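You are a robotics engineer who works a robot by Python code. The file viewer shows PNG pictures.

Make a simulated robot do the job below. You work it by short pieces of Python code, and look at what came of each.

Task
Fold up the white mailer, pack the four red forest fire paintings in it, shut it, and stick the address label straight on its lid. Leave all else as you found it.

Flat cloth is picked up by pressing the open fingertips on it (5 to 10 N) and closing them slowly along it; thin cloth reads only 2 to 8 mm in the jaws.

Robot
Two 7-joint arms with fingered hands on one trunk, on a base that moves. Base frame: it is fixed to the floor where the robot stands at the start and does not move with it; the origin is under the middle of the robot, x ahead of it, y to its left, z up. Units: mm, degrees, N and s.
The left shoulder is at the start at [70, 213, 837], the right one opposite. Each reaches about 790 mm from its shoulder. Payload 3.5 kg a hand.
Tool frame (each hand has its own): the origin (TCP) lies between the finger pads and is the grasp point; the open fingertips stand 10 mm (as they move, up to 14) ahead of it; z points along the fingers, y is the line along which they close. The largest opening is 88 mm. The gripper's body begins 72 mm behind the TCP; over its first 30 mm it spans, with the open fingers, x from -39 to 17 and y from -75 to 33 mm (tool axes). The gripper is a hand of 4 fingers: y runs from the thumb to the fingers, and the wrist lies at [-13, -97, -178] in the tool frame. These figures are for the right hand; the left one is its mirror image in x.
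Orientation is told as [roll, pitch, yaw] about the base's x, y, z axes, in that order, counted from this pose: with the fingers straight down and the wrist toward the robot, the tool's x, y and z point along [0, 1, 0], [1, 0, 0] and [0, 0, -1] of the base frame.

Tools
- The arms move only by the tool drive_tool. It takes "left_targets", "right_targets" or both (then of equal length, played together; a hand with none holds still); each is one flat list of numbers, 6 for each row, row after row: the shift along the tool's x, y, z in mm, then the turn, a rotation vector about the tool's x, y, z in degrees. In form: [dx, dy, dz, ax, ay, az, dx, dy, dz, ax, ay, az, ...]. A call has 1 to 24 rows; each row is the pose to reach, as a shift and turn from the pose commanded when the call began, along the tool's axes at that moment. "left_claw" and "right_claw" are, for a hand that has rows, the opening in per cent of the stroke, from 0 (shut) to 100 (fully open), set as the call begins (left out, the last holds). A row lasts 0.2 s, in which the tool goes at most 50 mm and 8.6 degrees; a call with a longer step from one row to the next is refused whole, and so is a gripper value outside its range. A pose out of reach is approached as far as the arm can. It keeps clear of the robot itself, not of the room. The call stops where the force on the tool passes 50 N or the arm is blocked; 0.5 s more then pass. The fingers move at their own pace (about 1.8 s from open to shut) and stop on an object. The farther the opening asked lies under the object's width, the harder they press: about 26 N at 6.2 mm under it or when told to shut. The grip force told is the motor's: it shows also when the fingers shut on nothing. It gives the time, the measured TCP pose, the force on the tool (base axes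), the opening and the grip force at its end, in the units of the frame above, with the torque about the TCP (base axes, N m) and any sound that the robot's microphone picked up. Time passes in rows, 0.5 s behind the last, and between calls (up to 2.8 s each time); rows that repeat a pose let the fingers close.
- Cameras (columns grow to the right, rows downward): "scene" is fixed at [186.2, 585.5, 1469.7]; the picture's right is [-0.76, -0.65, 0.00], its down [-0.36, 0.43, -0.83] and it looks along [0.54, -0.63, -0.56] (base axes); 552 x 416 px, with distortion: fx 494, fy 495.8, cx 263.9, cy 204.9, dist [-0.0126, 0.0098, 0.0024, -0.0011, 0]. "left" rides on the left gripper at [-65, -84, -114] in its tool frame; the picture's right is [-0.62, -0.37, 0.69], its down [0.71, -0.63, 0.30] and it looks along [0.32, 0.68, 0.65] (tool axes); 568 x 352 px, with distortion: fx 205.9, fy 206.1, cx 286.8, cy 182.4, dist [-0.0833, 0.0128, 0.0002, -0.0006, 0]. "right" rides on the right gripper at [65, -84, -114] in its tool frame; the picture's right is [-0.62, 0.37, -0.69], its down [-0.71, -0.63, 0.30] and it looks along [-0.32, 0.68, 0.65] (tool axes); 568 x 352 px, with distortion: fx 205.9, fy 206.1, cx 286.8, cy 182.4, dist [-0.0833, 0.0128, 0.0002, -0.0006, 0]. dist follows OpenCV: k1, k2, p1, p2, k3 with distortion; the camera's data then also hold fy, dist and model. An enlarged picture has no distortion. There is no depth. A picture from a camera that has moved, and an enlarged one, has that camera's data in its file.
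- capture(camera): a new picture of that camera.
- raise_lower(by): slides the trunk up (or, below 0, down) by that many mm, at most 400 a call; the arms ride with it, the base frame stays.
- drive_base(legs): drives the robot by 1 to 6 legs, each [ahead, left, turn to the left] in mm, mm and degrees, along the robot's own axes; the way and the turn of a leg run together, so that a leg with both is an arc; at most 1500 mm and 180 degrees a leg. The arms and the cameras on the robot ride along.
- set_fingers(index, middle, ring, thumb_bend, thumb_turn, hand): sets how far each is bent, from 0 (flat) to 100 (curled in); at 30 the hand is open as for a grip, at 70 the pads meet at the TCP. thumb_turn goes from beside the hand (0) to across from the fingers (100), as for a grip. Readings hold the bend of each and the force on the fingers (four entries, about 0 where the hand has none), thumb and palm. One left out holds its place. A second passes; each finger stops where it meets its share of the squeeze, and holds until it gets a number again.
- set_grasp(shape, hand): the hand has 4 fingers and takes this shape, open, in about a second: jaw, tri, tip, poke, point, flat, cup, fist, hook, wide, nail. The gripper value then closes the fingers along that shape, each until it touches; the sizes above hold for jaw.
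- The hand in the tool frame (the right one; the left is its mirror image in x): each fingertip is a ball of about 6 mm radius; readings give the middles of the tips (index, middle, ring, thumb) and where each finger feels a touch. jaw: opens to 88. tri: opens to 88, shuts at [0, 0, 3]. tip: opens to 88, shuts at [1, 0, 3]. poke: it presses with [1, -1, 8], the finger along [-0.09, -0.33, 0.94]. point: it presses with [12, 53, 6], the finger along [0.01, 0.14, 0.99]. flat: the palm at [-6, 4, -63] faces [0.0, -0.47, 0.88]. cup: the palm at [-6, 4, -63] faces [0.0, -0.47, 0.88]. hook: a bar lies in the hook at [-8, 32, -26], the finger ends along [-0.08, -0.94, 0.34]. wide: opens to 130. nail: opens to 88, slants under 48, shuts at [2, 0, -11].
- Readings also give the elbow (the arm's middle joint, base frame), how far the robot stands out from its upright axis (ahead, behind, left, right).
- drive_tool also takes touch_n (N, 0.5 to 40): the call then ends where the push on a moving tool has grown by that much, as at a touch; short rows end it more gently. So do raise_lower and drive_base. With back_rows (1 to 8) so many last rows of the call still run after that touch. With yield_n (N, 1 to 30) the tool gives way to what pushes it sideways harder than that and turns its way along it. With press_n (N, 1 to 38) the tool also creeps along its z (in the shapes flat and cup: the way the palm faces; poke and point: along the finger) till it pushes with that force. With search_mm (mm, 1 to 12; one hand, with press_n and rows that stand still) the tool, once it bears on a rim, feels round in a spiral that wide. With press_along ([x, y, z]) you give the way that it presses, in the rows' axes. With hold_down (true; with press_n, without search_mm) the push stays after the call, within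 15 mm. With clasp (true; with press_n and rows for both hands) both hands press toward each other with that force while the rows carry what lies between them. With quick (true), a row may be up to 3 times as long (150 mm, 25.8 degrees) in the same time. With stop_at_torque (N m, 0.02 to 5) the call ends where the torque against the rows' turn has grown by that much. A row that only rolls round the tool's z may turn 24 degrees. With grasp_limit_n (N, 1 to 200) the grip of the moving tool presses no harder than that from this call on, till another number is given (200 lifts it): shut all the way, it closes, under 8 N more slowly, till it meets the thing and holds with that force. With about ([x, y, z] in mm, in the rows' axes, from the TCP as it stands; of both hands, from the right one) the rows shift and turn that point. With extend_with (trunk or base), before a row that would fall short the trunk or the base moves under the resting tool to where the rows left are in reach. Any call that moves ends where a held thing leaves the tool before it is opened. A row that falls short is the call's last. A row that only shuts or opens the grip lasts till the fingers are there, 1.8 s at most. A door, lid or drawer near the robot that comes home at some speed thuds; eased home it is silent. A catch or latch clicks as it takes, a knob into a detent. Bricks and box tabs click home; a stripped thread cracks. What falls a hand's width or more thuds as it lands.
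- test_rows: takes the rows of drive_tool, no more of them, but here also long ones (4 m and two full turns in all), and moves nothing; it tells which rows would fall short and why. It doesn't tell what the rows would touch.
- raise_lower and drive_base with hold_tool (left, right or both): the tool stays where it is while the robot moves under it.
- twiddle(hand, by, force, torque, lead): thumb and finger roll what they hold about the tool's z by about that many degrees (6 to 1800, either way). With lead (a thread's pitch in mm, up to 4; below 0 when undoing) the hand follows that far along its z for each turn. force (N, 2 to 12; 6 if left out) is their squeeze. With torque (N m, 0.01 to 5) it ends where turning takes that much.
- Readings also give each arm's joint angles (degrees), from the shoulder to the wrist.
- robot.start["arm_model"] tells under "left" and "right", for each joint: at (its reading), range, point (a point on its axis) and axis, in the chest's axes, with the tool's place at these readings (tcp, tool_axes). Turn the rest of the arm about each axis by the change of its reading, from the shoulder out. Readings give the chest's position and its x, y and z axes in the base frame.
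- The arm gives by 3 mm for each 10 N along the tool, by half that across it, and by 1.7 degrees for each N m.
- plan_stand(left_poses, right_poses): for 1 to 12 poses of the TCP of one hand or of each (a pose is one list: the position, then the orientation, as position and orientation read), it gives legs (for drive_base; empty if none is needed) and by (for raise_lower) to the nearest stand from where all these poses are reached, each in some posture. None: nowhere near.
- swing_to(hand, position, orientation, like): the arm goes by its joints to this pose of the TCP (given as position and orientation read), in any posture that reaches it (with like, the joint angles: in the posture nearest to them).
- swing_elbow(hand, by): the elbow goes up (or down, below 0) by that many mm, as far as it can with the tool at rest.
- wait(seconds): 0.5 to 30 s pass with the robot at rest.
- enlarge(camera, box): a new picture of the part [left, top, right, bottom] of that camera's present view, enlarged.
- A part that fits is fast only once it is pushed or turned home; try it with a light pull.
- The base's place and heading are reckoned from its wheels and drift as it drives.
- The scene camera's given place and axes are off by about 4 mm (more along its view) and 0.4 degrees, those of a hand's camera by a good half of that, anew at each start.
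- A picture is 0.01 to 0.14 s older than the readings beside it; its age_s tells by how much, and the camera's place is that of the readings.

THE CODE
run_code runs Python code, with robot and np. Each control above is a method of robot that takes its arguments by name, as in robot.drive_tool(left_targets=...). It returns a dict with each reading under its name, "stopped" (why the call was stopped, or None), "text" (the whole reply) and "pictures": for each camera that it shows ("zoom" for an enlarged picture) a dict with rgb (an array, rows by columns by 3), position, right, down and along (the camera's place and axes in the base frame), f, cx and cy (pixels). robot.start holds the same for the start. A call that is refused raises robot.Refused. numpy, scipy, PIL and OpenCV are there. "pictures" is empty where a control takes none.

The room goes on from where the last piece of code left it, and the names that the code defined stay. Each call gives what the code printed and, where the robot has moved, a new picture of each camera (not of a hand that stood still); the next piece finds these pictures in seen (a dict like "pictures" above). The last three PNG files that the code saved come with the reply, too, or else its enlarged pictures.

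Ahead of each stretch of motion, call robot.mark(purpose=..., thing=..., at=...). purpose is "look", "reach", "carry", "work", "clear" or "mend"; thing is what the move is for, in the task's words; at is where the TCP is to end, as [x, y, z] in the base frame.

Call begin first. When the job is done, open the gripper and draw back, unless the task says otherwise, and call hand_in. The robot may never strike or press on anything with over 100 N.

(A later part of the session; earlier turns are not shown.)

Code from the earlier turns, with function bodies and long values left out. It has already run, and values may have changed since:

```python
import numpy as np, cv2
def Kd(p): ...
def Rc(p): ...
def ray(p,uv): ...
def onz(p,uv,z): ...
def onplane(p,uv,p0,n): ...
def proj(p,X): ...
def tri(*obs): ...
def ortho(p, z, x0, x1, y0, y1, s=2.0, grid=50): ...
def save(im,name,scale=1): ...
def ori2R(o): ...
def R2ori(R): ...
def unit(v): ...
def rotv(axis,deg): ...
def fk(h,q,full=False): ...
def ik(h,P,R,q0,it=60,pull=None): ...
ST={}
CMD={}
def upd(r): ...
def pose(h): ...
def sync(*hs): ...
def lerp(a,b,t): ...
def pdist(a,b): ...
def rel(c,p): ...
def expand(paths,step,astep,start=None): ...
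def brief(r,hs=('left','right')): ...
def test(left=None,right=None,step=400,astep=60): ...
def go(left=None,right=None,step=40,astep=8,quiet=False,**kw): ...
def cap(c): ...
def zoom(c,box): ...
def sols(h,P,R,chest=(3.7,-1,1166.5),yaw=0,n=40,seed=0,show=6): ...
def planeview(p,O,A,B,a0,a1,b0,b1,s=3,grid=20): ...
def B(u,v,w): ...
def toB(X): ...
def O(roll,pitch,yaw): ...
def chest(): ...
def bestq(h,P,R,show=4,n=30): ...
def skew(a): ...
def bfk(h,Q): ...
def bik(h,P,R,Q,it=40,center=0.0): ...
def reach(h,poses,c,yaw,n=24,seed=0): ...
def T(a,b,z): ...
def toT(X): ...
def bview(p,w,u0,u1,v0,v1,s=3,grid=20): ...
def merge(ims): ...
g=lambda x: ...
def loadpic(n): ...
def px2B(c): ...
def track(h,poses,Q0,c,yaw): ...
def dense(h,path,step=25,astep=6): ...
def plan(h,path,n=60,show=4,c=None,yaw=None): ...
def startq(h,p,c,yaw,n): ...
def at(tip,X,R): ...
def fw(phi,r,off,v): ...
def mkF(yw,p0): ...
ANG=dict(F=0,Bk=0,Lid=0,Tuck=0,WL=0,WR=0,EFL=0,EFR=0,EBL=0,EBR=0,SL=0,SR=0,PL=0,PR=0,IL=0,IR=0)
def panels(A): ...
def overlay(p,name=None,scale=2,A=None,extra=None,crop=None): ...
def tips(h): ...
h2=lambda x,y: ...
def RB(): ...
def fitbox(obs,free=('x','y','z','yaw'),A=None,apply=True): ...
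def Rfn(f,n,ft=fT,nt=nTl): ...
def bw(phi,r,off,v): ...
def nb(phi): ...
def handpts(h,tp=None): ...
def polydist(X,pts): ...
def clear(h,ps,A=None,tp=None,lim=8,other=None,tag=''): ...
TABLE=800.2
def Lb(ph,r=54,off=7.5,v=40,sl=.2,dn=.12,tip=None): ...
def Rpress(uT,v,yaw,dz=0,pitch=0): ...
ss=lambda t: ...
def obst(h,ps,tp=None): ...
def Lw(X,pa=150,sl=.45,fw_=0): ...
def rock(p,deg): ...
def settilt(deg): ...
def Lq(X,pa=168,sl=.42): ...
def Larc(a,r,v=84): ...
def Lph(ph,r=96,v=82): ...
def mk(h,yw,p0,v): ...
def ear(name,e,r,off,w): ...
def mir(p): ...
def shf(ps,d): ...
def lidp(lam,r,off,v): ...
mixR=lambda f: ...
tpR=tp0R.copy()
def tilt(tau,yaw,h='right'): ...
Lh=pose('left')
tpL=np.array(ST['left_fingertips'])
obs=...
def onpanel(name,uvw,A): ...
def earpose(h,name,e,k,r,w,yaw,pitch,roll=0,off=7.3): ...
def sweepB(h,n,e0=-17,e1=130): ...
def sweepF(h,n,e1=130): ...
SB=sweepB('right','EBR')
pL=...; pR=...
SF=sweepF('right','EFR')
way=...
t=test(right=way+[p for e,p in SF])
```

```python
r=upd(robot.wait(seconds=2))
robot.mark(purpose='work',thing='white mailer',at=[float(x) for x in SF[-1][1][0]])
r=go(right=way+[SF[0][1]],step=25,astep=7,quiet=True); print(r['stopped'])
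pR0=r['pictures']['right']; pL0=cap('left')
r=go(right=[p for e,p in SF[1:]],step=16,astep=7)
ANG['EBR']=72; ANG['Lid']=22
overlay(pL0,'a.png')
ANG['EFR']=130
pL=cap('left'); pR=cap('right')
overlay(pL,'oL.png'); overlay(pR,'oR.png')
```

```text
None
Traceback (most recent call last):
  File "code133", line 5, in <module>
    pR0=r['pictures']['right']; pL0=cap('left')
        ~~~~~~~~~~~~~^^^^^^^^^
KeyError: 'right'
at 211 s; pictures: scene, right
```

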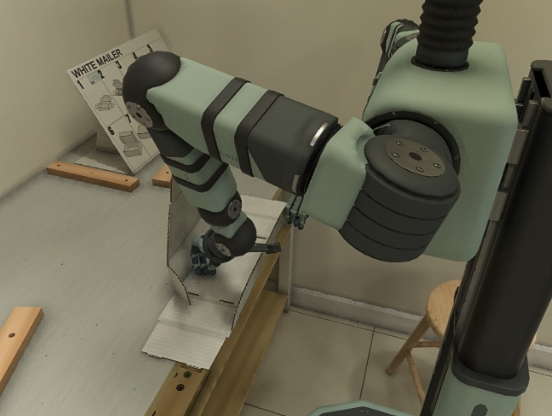

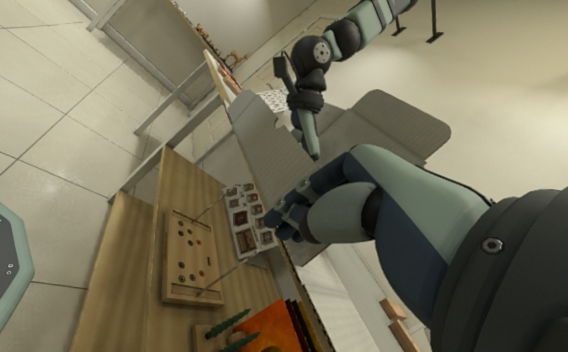

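```python
pL0=cap('left')
r=go(right=[p for e,p in SF[1:]],step=16,astep=7)
ANG['EBR']=72; ANG['Lid']=22
overlay(pL0,'a.png')
ANG['EFR']=130
pL=cap('left'); pR=cap('right')
overlay(pL,'oL.png'); overlay(pR,'oR.png')
```

```text
t 214.3 stopped: None
  right [740.5, -31.1, 827.5] [0.1, -38.3, 123.2] F [0.8, 0.0, 0.2] T [0.02, 0.0, 0.0] w 0.0 ff [0.0, 0.0, 0.0, 0.0, 0.0, 0.1] q [80.2, 47.5, 35.9, 87.5, -27.0, -55.6, -121.8]
  > left_touch: [[-6.3, -3.5, 0.1], -, -, -]
  > right joints allow a turn about the tool's z of: [350.0, -100.0]
at 214 s; pictures: scene, right, a.png, oL.png, oR.png
```

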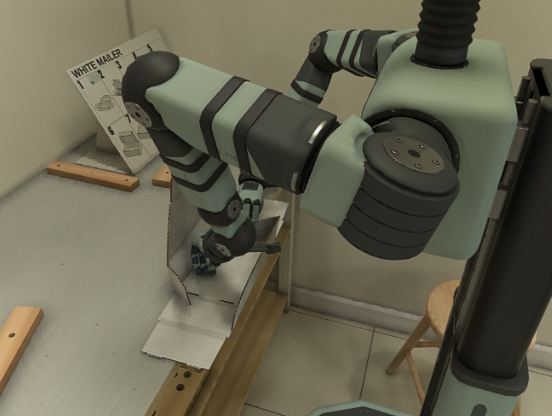

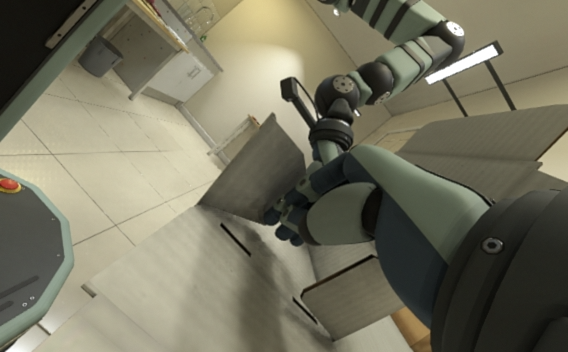

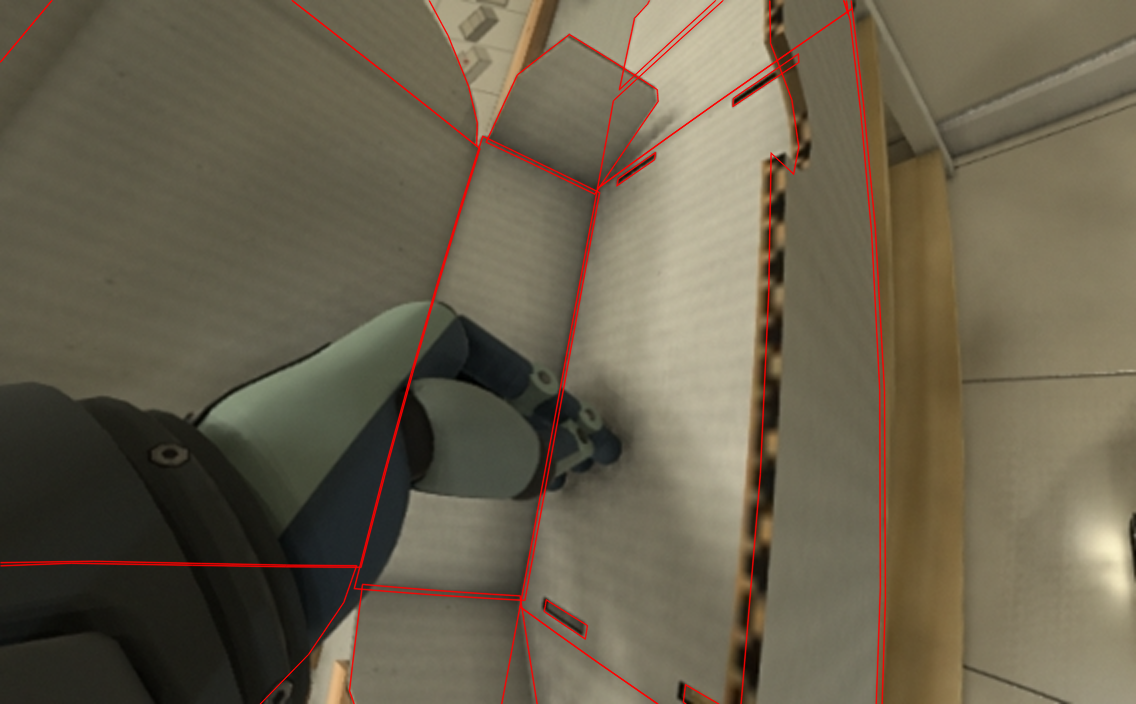

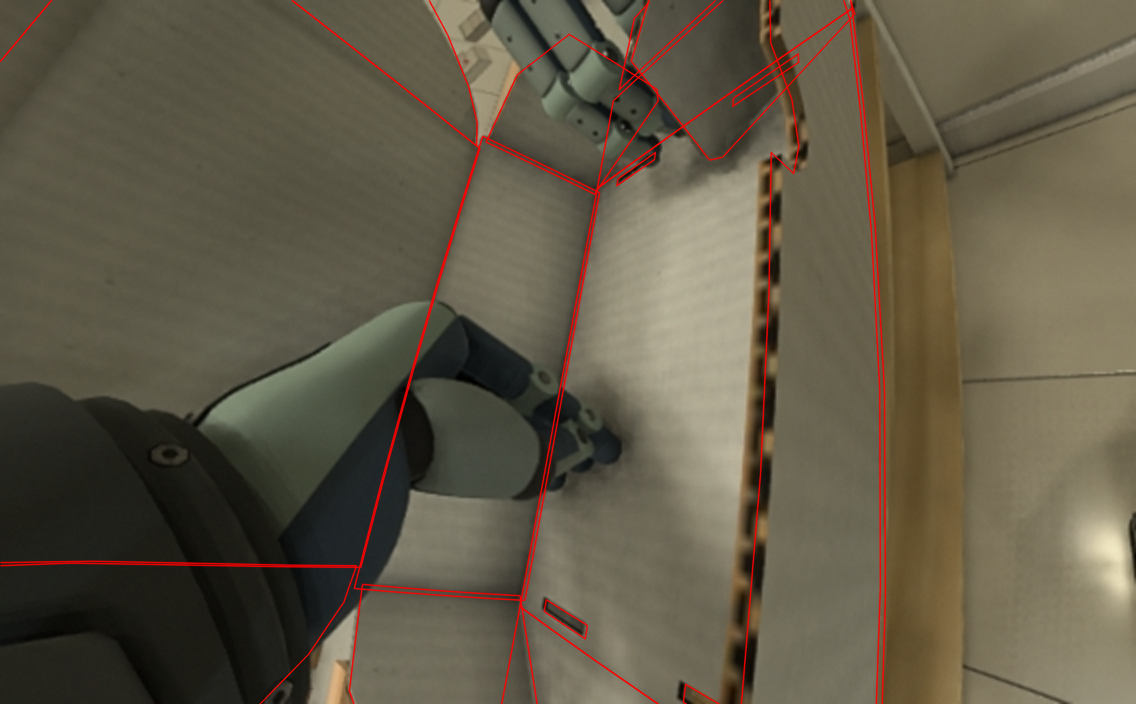

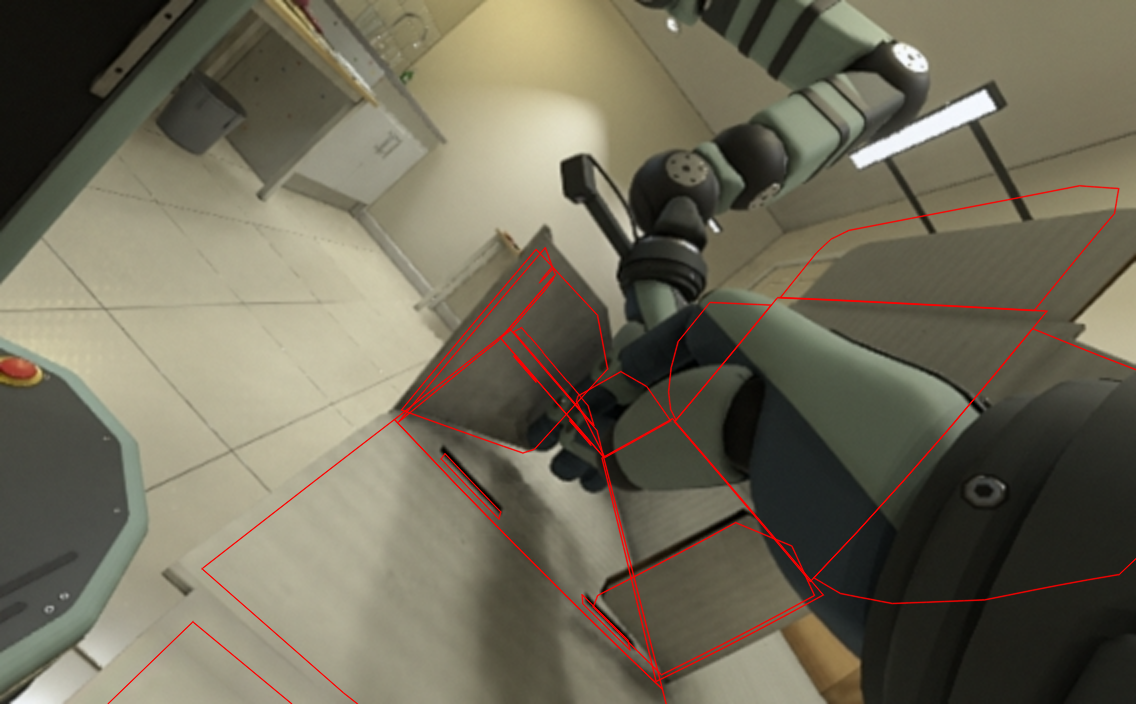

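```python
EDGE=689.; ANG['Lid']=16
def tpc(c,h='right'):
    y=6.3+0.44*c; return np.array([[4.6,y,3],[-10,y+.5,3],[-23.4,y,.4],[0,-y-.8,2.3]])*[1 if h=='right' else -1,1,1]
def xw(h,x,w,u): return B(u,(107.5-x)*(-1 if h=='right' else 1),w)
def sidepose(h,x,w,u,pitch,yaw,c=50):
    s=1 if h=='right' else -1
    return at(tpc(c,h)[1],xw(h,x,w,u),O(0,pitch,s*yaw))
def fingerpt(th,d,S=90):
    dr=lambda a:np.array([-np.cos(np.radians(a)),np.sin(np.radians(a))])
    return np.array([0,-1.3])+68.8*dr(S)+5.7*dr(S+th/2)+d*dr(S+th)+7.4*dr(S+th-90)
def rollpose(h,th,d,u,c,yaw=88,S=90):
    f=fingerpt(th,d,S); D=2*(6.3+.44*c)+1.3; dx=min(f[0]+7.4,D); pitch=-np.degrees(np.arccos(dx/D))
    return f,pitch,sidepose(h,f[0],f[1],u,pitch,yaw,c)
def sideA(h,S,th):
    n='R' if h=='right' else 'L'; e=min(90,max(72,S))
    return {**ANG,'S'+n:S,'P'+n:th/2,'I'+n:th/2,'EF'+n:e,'EB'+n:e}
def liftpath(h,u0=-44):
    return [((0,0),sidepose(h,-160,-16,u0-4,-58,62)),((0,0),sidepose(h,-131,-17,u0,-58,62)),((10,12),sidepose(h,-116,20,u0,-58,64)),((28,24),sidepose(h,-92,50,u0+2,-58,68)),((46,34),sidepose(h,-62,77,u0+8,-60,74)),((66,40),sidepose(h,-25,94,u0+16,-60,82)),((88,42),sidepose(h,16,98,u0+22,-60,86))]
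h='right'; Lh=pose('left')
LP=liftpath(h)
for (S,th),p in LP: clear(h,p,A=sideA(h,S,th),tp=tpc(50),lim=7,other=(Lh,tpL),tag='%d %d'%(S,th))
RP=[]
for th,d,c in[(60,30,50),(80,32,50),(100,34,50),(120,40,50),(135,42,42),(150,42,30),(165,42,20),(180,42,9)]:
    f,pt,p=rollpose(h,th,d,-20,c); RP.append(p)
    clear(h,p,A=sideA(h,90,th),tp=tpc(c),lim=5,other=(Lh,tpL),tag='%d %s %d'%(th,f.round(),pt))
out=[(B(-22,-125,30),O(0,-40,92)),(B(-30,-200,50),O(0,-48,76)),(B(-58,-285,25),O(0,-56,64))]
t=test(right=out+[p for _,p in LP]+RP)
```

```text
0 0 {}
0 0 {'IR:middle2': -8, 'IR:ring2': -5, 'IR:index2': -2, 'IR:index1': 5}
10 12 {'IR:middle2': -7, 'IR:ring2': -7, 'IR:index2': -5, 'IR:ring1': 3, 'IR:index1': 4, 'IR:middle1': 6}
28 24 {'IR:middle1': -2, 'IR:middle2': -2, 'IR:index2': 1, 'IR:ring1': 5, 'IR:ring2': 5, 'IR:index1': 5}
46 34 {'IR:index2': -4, 'IR:middle2': 0, 'IR:ring2': 6}
66 40 {'IR:index2': -5, 'IR:middle2': -3, 'IR:ring2': 1}
88 42 {'IR:index2': -5, 'IR:middle2': -4, 'IR:ring2': -1, 'SR:thumb2': 4}
60 [25. 94.] -55 {'SR:thumb2': 0, 'IR:index2': 0, 'IR:middle2': 0, 'IR:ring2': 2, 'EFR:thumb2': 4}
80 [34. 85.] -44 {'SR:thumb2': 0, 'IR:index2': 0, 'IR:middle2': 0, 'IR:ring2': 2, 'EFR:thumb2': 4}
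100 [39. 73.] -36 {'SR:thumb2': 0, 'IR:index2': 0, 'IR:middle2': 0, 'IR:ring2': 1, 'EFR:thumb2': 4}
120 [43. 57.] -28 {'SR:thumb2': 0, 'IR:index2': 0, 'IR:middle2': 0, 'IR:ring2': 1, 'EFR:thumb2': 4}
135 [40. 45.] -20 {'SR:thumb2': 0, 'IR:index2': 0, 'IR:middle2': 0, 'IR:ring2': 0, 'EFR:thumb2': 4}
150 [33. 36.] 0 {'SR:thumb2': -2, 'IR:index2': 0, 'IR:middle2': 0, 'IR:ring2': 1, 'EFR:thumb2': 2, 'SR:thumb1': 3, 'IR:thumb2': 4}
165 [24. 30.] -9 {'IR:ring2': -1, 'SR:thumb2': 0, 'IR:index2': 0, 'IR:middle2': 0, 'EFR:thumb2': 4, 'SR:thumb1': 4}
180 [13. 26.] -20 {'IR:index1': -5, 'EFR:index1': -3, 'IR:index2': -3, 'IR:ring2': -2, 'EFR:index2': -1, 'EFR:ring2': 0, 'SR:index1': 0, 'SR:thumb2': 0, 'IR:middle2': 0, 'IR:ring1': 1, 'EFR:middle2': 2, 'SR:index2': 3, 'EFR:thumb2': 4, 'SR:ring2': 4, 'IR:middle1': 4}
every row is in reach
right fingertips at the last pose, as now bent (base frame): [[742.0, -63.0, 825.0], [756.0, -61.0, 827.0], [767.0, -50.0, 827.0], [745.0, -51.0, 831.0]]
at 214 s; pictures: scene
```

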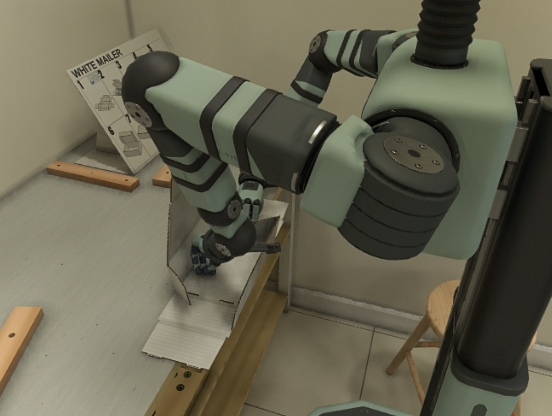

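```python
r=upd(robot.wait(seconds=1.5))
robot.mark(purpose='reach',thing='white mailer',at=[float(x) for x in LP[1][1][0]])
r=go(right=[(B(-20,-112,26),O(0,-39,96)),(B(-22,-165,46),O(0,-44,84))],step=22,astep=7,quiet=True); print(r['stopped'])
way=[(B(-36,-235,48),O(0,-51,72)),(B(-62,-292,10),O(0,-57,63)),sidepose(h,-165,-19,-48,-58,62),sidepose(h,-150,-19,-45,-58,62)]
for p in dense(h,[CMD[h]]+way,12,8): clear(h,p,A=sideA(h,0,0),tp=tpc(50),lim=5,tag=str(toB(p[0]).round()))
```

```text
None
[ -22. -165.   46.] {}
[ -24. -177.   46.] {}
[ -27. -188.   47.] {}
[ -29. -200.   47.] {}
[ -31. -212.   47.] {}
[ -34. -223.   48.] {}
[ -36. -235.   48.] {}
[ -40. -243.   43.] {}
[ -43. -251.   37.] {}
[ -47. -259.   32.] {}
[ -51. -268.   26.] {}
[ -55. -276.   21.] {}
[ -58. -284.   15.] {}
[ -62. -292.   10.] {}
[ -63. -290.   -0.] {}
[ -63. -289.  -11.] {}
[ -64. -287.  -21.] {}
[ -65. -285.  -31.] {}
[ -65. -284.  -42.] {}
[ -64. -276.  -42.] {}
[ -62. -269.  -42.] {}
at 217 s; pictures: scene, right
```

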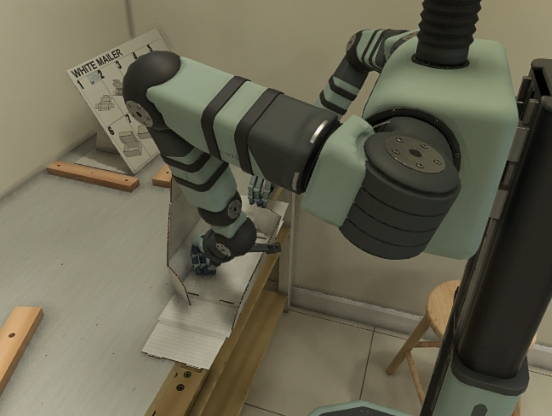

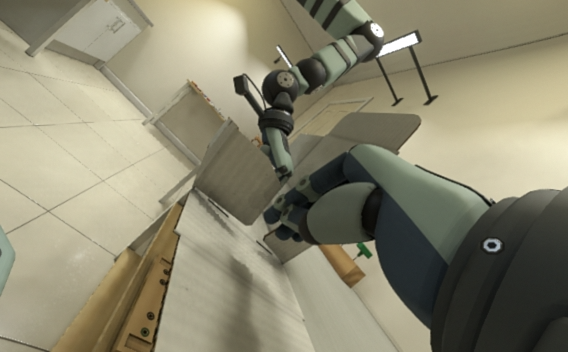

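```python
r=go(right=way,right_claw=50,step=28,astep=7)
ANG['EFR']=72
pL=cap('left'); pR=cap('right')
overlay(pL,'oL.png'); overlay(pR,'oR.png',extra=[T(EDGE,b,TABLE) for b in range(-560,-300,20)])
print(toB(tips('right')).round(1))
```

```text
t 219.6 stopped: None
  right [780.6, -219.3, 759.6] [0.1, -58.2, 85.3] F [-0.4, 0.4, 0.2] T [0.01, -0.03, 0.02] w 14.9 ff [0.0, 0.0, 0.1, 0.0, 0.0, 0.1] q [2.5, 46.1, 131.9, 40.6, -43.3, -94.7, -105.4]
  > left_touch: [[-4.9, -4.0, 0.2], -, -, -]
  > right joints allow a turn about the tool's z of: [260.0, -80.0]
[[ -67.9 -268.7  -42.1]
 [ -56.7 -276.3  -40.1]
 [ -34.4 -265.6  -19. ]
 [ -61.9 -269.2  -34.5]]
at 220 s; pictures: scene, right, oL.png, oR.png
```

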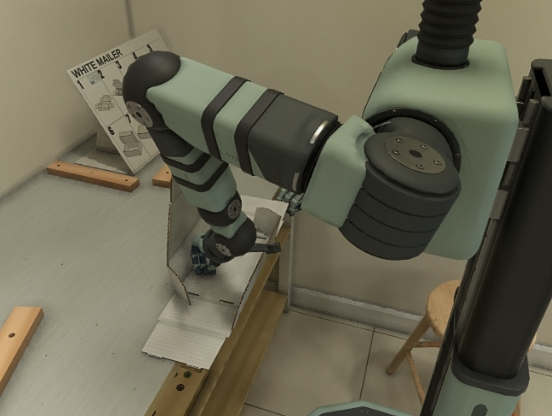

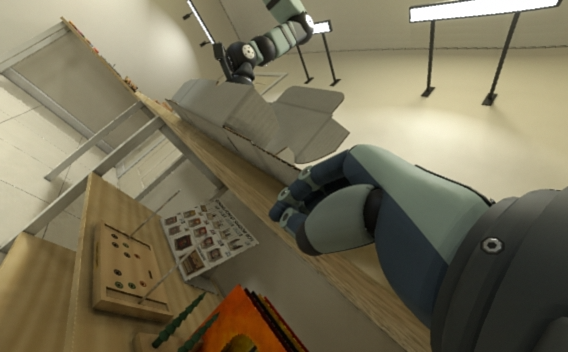

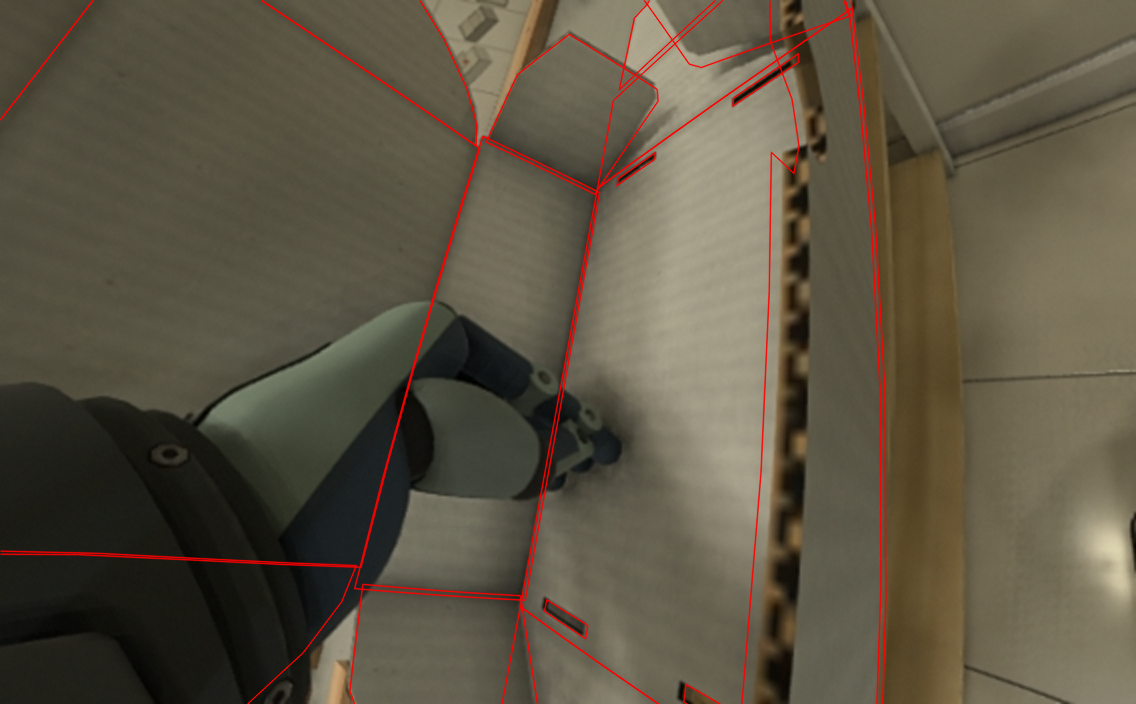

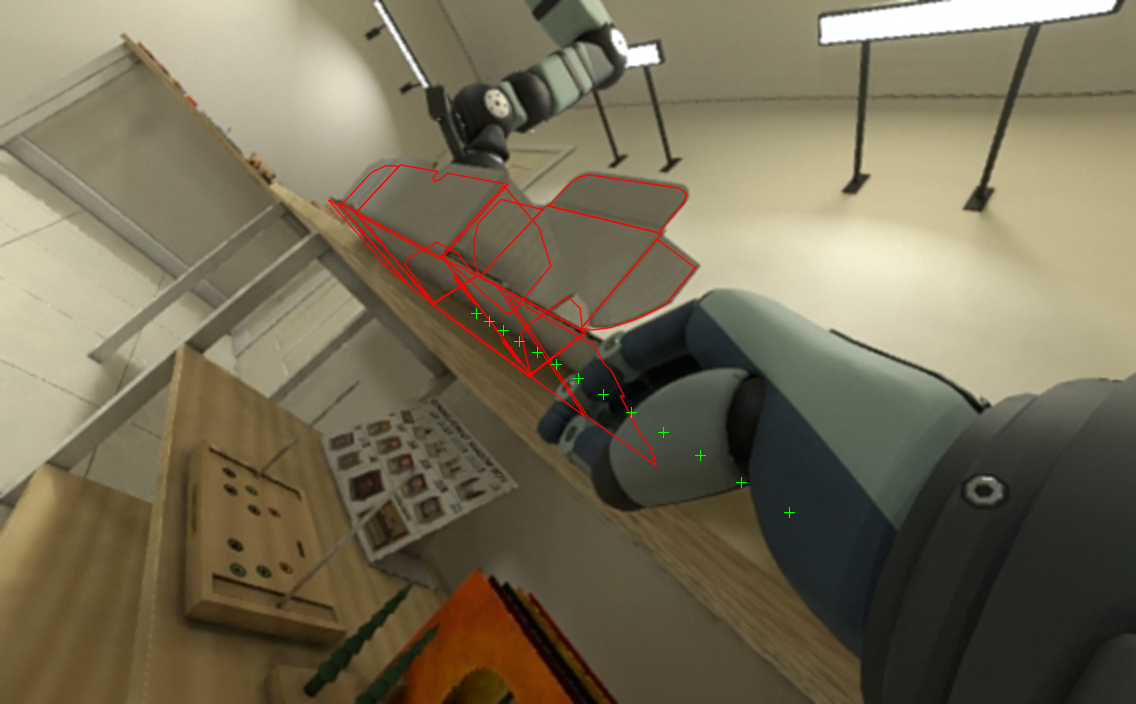

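```python
print(r['text'])
z=zoom('right',(240,130,400,280)); save(z['rgb'],'a.png')
```

```text
clock: 219.6
left_position: [737.6, 93.1, 809.6]
left_orientation: [6.6, -6.6, -22.7]
left_contact_force: [0.8, -2.7, 24.3]
left_still pressing with: 25
left_torque: [-0.13, 0.14, 0.03]
left_width: 0.0
left_gripper_force: 25.8
left_shape: jaw
left_bend: [74.0, 72.0, 71.0, 74.0, 100.0]
left_finger forces: [40.9, 0.0, 0.1, 0.1, 0.0, 0.0]
left_fingertips: [[-3.6, -6.0, -0.4], [8.9, 1.1, 2.0], [23.2, 2.1, 0.5], [0.5, 3.7, -1.3]]
left_touch: [[-4.9, -4.0, 0.2], -, -, -]
left_joint angles: [104.6, -9.4, 25.7, 114.7, 4.2, 49.6, -36.0]
left_elbow: [634.8, 239.7, 1249.8]
right_position: [780.6, -219.3, 759.6]
right_orientation: [0.1, -58.2, 85.3]
right_contact_force: [-0.4, 0.4, 0.2]
right_torque: [0.01, -0.03, 0.02]
right_width: 14.9
right_gripper_force: 0.1
right_shape: jaw
right_bend: [75.0, 76.0, 50.0, 80.0, 100.0]
right_finger forces: [0.0, 0.0, 0.1, 0.0, 0.0, 0.1]
right_fingertips: [[4.7, -1.3, -4.1], [-8.7, -0.3, -6.4], [-23.3, 28.2, -0.5], [-0.8, 6.5, -6.1]]
right_joint angles: [2.5, 46.1, 131.9, 40.6, -43.3, -94.7, -105.4]
right_elbow: [597.0, -373.7, 983.4]
right joints allow a turn about the tool's z of: [260.0, -80.0]
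trunk travel left (down, up): [-766.0, 74.0]
robot x, y, heading: [356.5, -28.5, 21.2]
stands out: [441.0, 265.0, 271.0, 571.0]
chest position: [357.3, -32.0, 1204.4]
chest axes: [[0.9325, 0.3611, 0.0002], [-0.3611, 0.9325, 0.0022], [0.0006, -0.0021, 1.0]]
at 222 s; pictures: a.png
```

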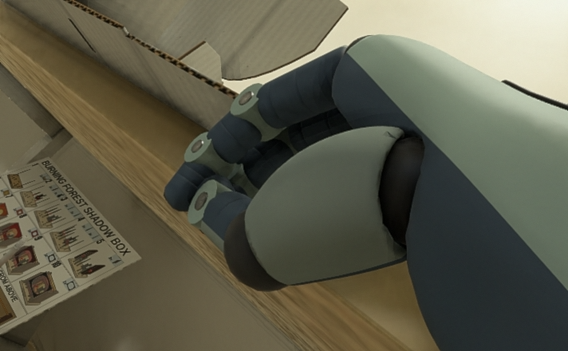

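```python
robot.mark(purpose='mend',thing='white mailer',at=[float(x) for x in sidepose(h,-165,-19,-48,-58,62)[0]])
r=go(right=[sidepose(h,-165,-19,-48,-58,62)]*4,right_claw=100,step=15)
print(ST['right_fingertips'],ST['right_bend'])
```

```text
off right 3.3 0.3
t 223.3 stopped: None
  right [783.8, -233.0, 758.9] [0.1, -58.2, 85.3] F [-0.1, -0.8, -0.6] T [-0.04, -0.01, 0.01] w 77.2 ff [0.2, 0.1, 0.0, 0.0, 0.0, 0.0] q [3.4, 45.2, 134.6, 36.2, -39.6, -99.0, -107.2]
  > left_mean force: [0.47, -3.25, 24.89]
  > left_touch: [[-6.3, -3.1, 0.7], -, -, -]
  > right_mean force: [-0.31, -0.03, -0.23]
  > right joints allow a turn about the tool's z of: [250.0, -90.0]
[[5.9, 46.8, 3.0], [-9.2, 43.6, 4.3], [-23.1, 48.9, 0.1], [-0.1, -45.4, 2.8]] [33.0, 36.0, 31.0, 36.0, 99.0]
at 223 s; pictures: scene, right
```

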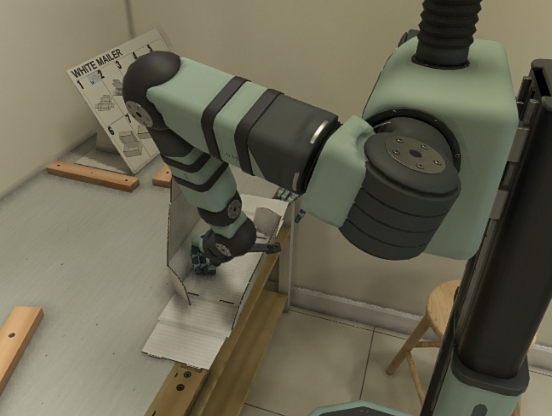

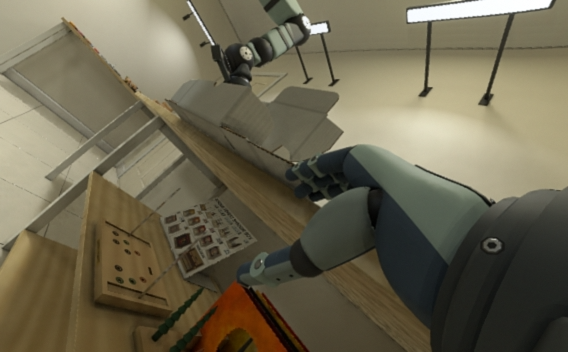

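```python
robot.mark(purpose='work',thing='white mailer',at=[float(x) for x in LP[5][1][0]])
r=go(right=[sidepose(h,-162,-24,-47,-58,62),sidepose(h,-158,-24,-47,-58,62),sidepose(h,-153,-22,-46,-58,62),sidepose(h,-148,-21,-45,-58,62)],right_claw=50,step=15,quiet=True)
print(toB(tips('right')).round(1),ST['right_width'])
r=go(right=[sidepose(h,-128,-17,-44,-58,62)]+[p for _,p in LP[2:6]],step=15,astep=6)
pL=cap('left'); pR=cap('right')
ANG.update(SR=66,PR=20,IR=20)
overlay(pL,'oL.png'); overlay(pR,'oR.png')
```

```text
[[ -59.8 -248.2  -24.5]
 [ -45.4 -254.3  -22.8]
 [ -34.9 -262.8  -20.8]
 [ -67.2 -273.9  -68.2]] 41.2
t 227.9 stopped: None
  right [750.7, -100.6, 871.9] [-0.3, -60.2, 105.4] F [-0.2, -1.3, -1.2] T [-0.02, 0.01, 0.0] w 43.8 ff [1.0, 0.0, 0.0, 0.0, 0.0, 0.0] q [39.2, 66.9, 81.4, 85.6, -38.7, -70.3, -112.7]
  > left_touch: [[-6.0, -4.4, 0.0], -, -, -]
  > right_touch: [[7.5, 28.9, 10.0], -, -, -]
  > right joints allow a turn about the tool's z of: [350.0, -90.0]
at 228 s; pictures: scene, right, oL.png, oR.png
```

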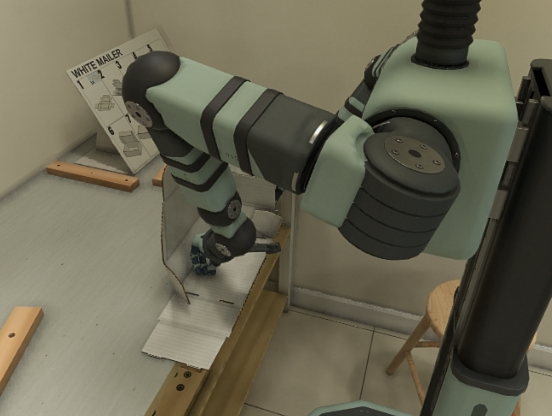

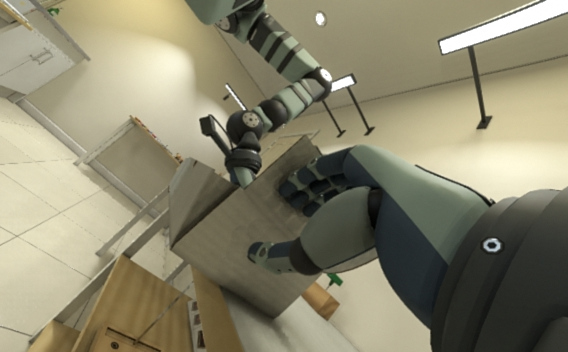

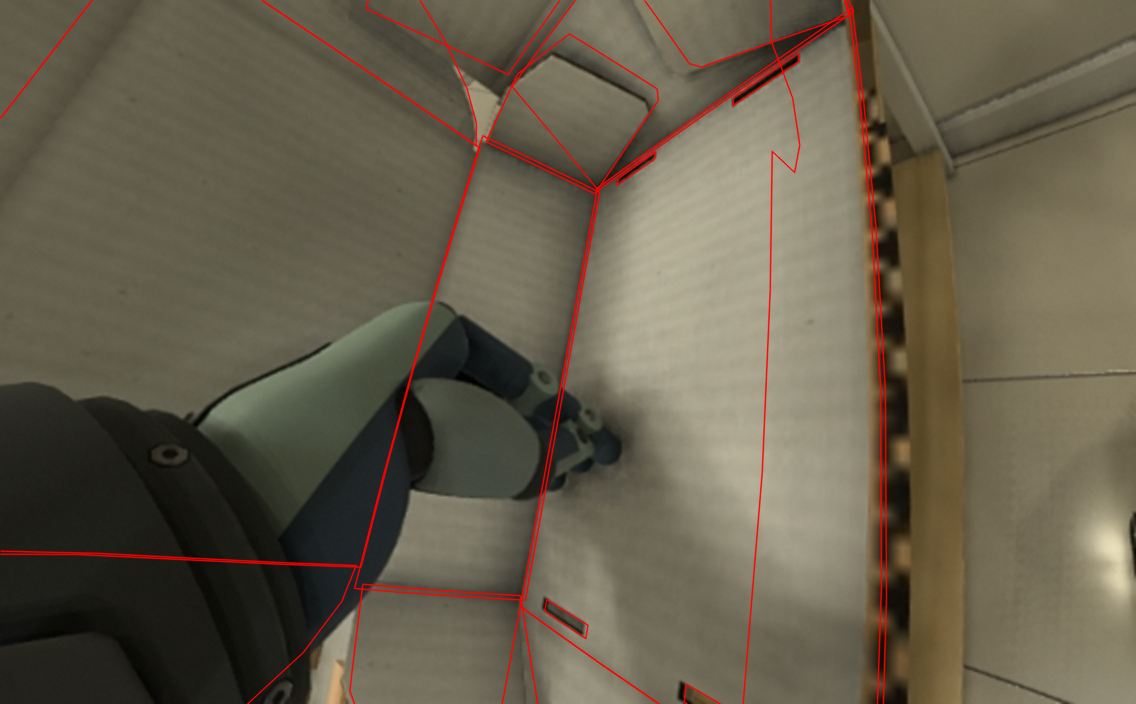

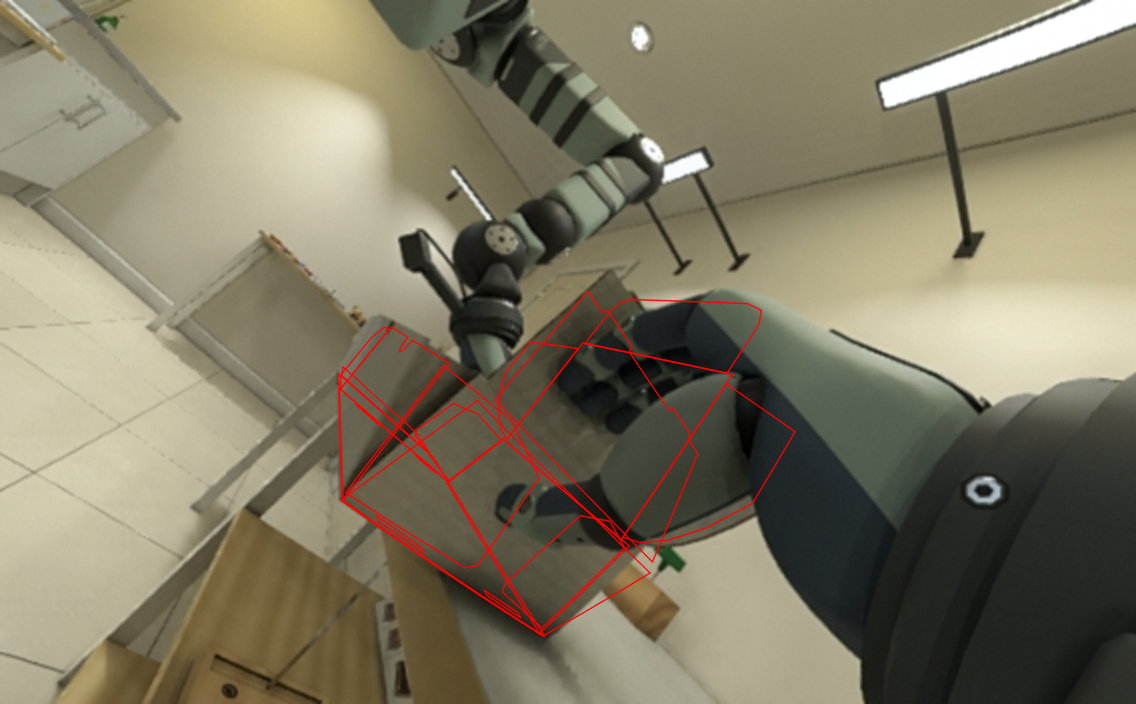

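```python
z1=zoom('left',(190,0,450,130)); z2=zoom('right',(150,120,350,330))
obs=[(pL,'F',[(-135,-104.5,-1.3),(-135,104.5,-1.3)],h2(886,400)),(pL,'F',[(-135,-104.5,-1.3),(-135,104.5,-1.3)],h2(886,600)),
(pL,'EBR',(118,-166),h2(553,55)),(pL,'EBR',(73,-166),h2(648,103)),(pL,'Bk',(135.5,-104.5),h2(474,150)),(pL,'EFR',(-73,-166),h2(682,73)),
(pR,'IR',(-60.5,-249,-2.7),h2(611,270)),(pR,'SR',(-67.5,-176.3,-2.7),h2(474,377)),(pR,'SR',(67.5,-176.3,-2.7),h2(612,570))]
ANG['PR']=3
fitbox(obs,free=('F','Bk','EBR','EFR','SR','IR'))
overlay(z1,'a.png',scale=2); overlay(z2,'b.png',scale=2)
```

```text
{'F': 74.3, 'Bk': 75.4, 'EBR': 85.3, 'EFR': 83.4, 'SR': 82.4, 'IR': -1.3} res [ 0.7  0.7  1.7  0.9  4.5  2.9  4.   2.2 17.1]
at 228 s; pictures: a.png, b.png
```

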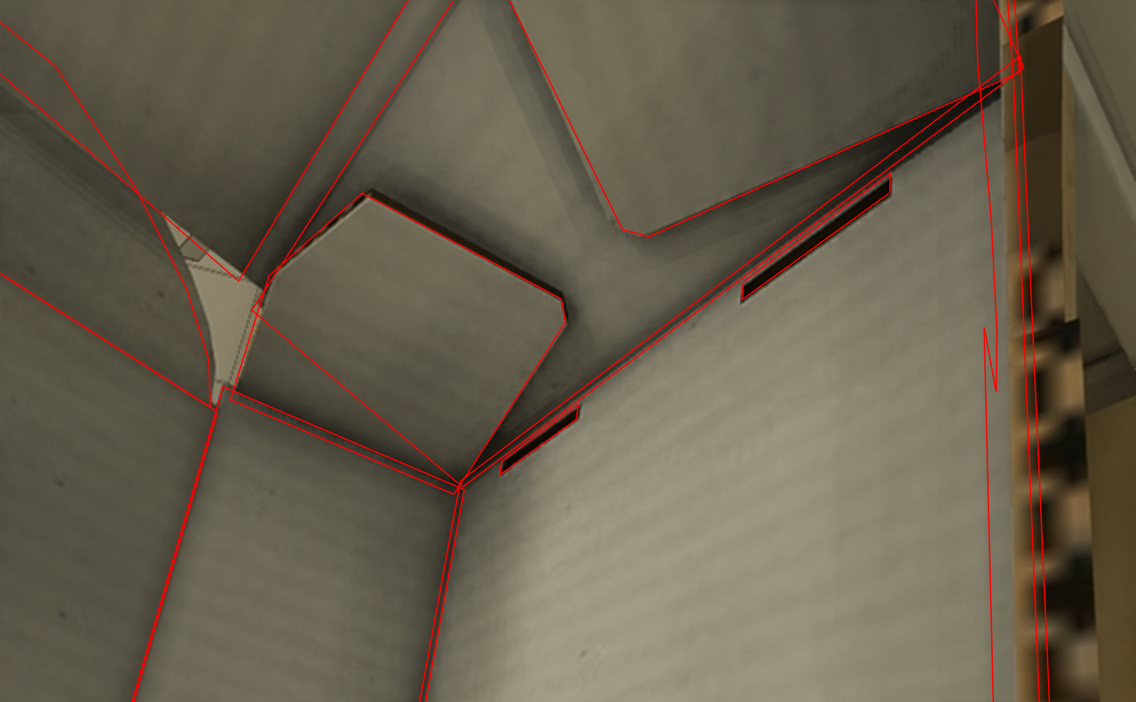

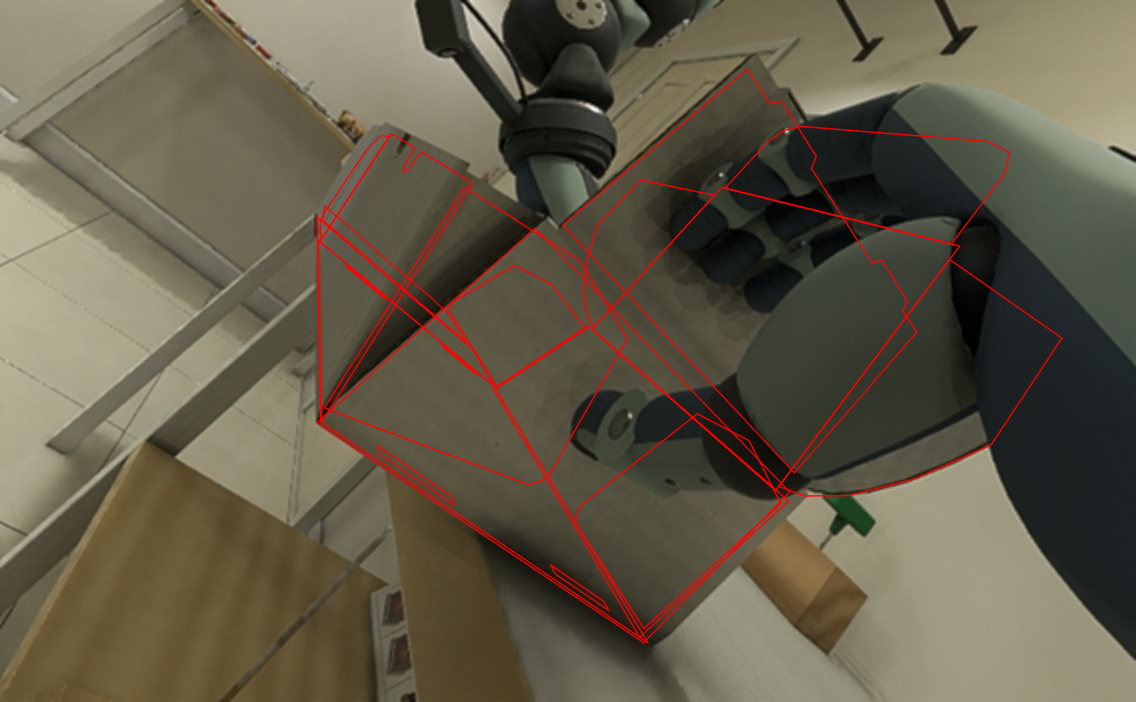

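```python
robot.mark(purpose='work',thing='white mailer',at=[float(x) for x in RP[2][0]])
r=go(right=[LP[6][1],RP[0],RP[1]],step=8,astep=4,touch_n=10)
pL=cap('left'); pR=cap('right')
ANG.update(SR=90,PR=40,IR=40,EFR=90,EBR=90)
z1=zoom('left',(190,0,450,130)); z2=zoom('right',(150,100,350,330))
overlay(z1,'a.png',scale=2); overlay(z2,'b.png',scale=2)
```

```text
t 231.0 stopped: None
  right [741.5, -50.0, 871.1] [-0.4, -45.2, 111.3] F [2.5, -4.3, 3.8] T [0.15, 0.03, -0.03] w 44.5 ff [0.4, 5.1, 0.0, 0.0, 0.0, 0.0] q [68.1, 66.8, 61.5, 99.7, -9.5, -53.1, -130.2]
  > left_touch: [[-5.7, -4.2, -0.1], -, -, -]
  > right_touch: [[6.1, 26.2, 7.3], [-7.4, 28.7, 10.3], -, -]
  > right joints allow a turn about the tool's z of: [340.0, -90.0]
at 231 s; pictures: scene, right, a.png, b.png
```

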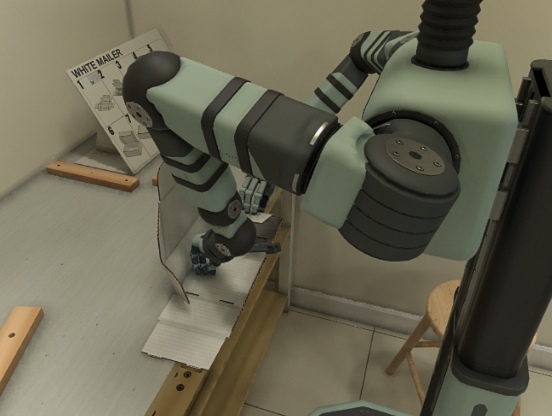

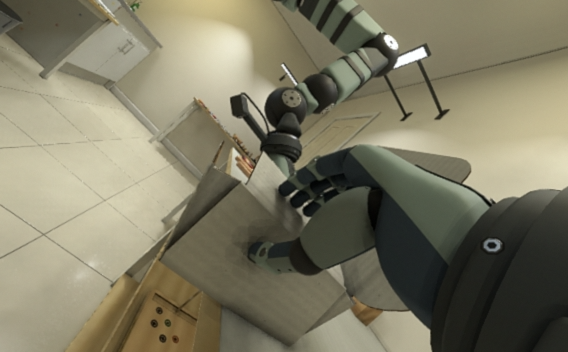

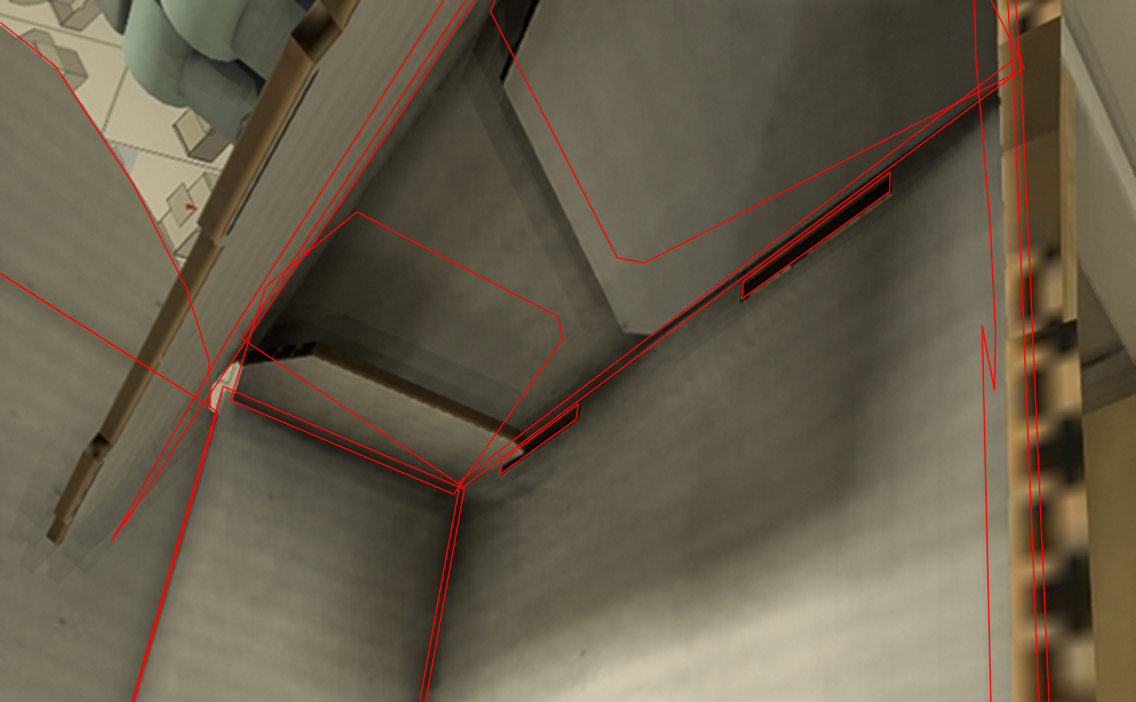

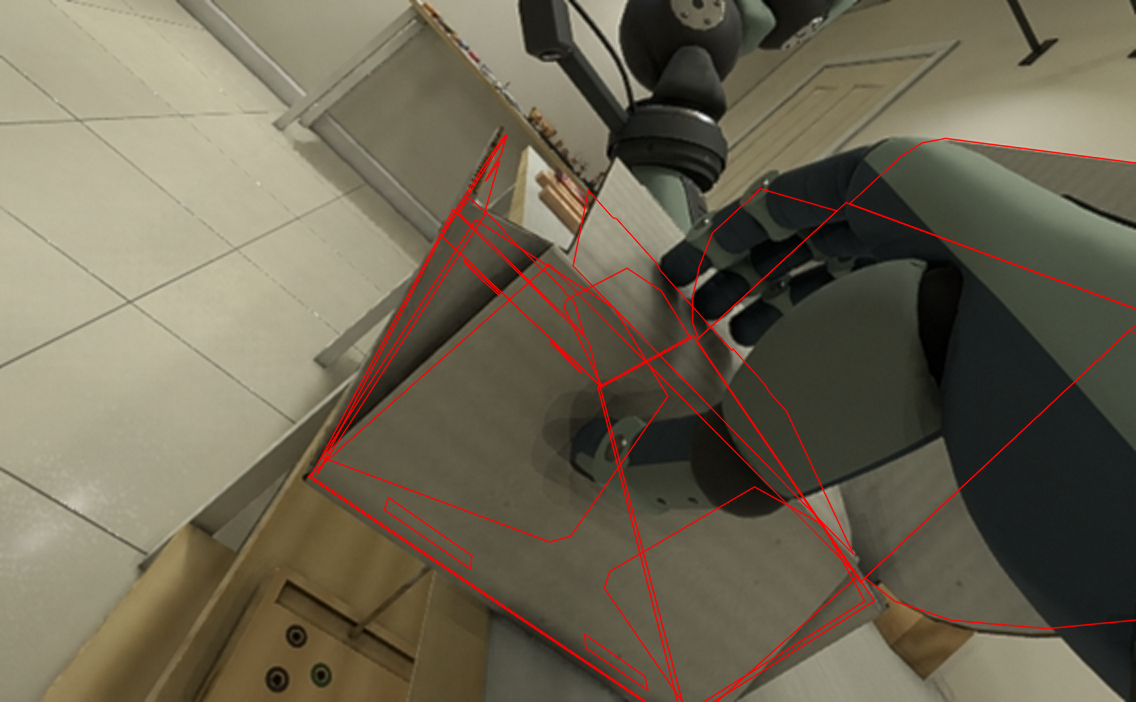

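```python
def fitside():
    pass
obs=[(z1,'IR',(60.5,-249,-1.3),h2(55,543)),(z1,'EBR',(118,-166,-1.3),h2(316,347)),(z1,'EBR',(73,-166,-1.3),h2(522,437)),(z1,'EFR',(-73,-166),h2(622,330)),(z1,'EFR',(-118,-166),h2(503,80)),(z1,'Bk',(135.5,-104.5),h2(218,412)),
(z2,'SR',(-67.5,-176.3,-2.7),h2(552,243)),(z2,'IR',(-63,-182,-2.7),h2(570,251)),(z2,'IR',(-60.5,-249,-2.7),h2(618,158)),(z2,'F',(-135,-104.5,-1.3),h2(472,197))]
fitbox(obs,free=('F','Bk','EBR','EFR','SR','PR','IR'))
print(toB(tips('right')).round(1))
overlay(z1,'a.png',scale=2); overlay(z2,'b.png',scale=2)
z3=zoom('right',(215,150,295,215)); save(z3['rgb'],'c.png',2)
```

```text
{'F': 72.3, 'Bk': 73.0, 'EBR': 115.9, 'EFR': 111.6, 'SR': 97.5, 'PR': 50.0, 'IR': 11.7} res [2.3 1.8 1.4 0.7 0.8 4.3 3.4 0.5 2.  2.3]
[[ -33.8  -73.3   84.8]
 [ -19.2  -75.    85.9]
 [  -6.5  -77.1   88.6]
 [ -30.5 -113.9   44.9]]
at 231 s; pictures: a.png, b.png, c.png
```

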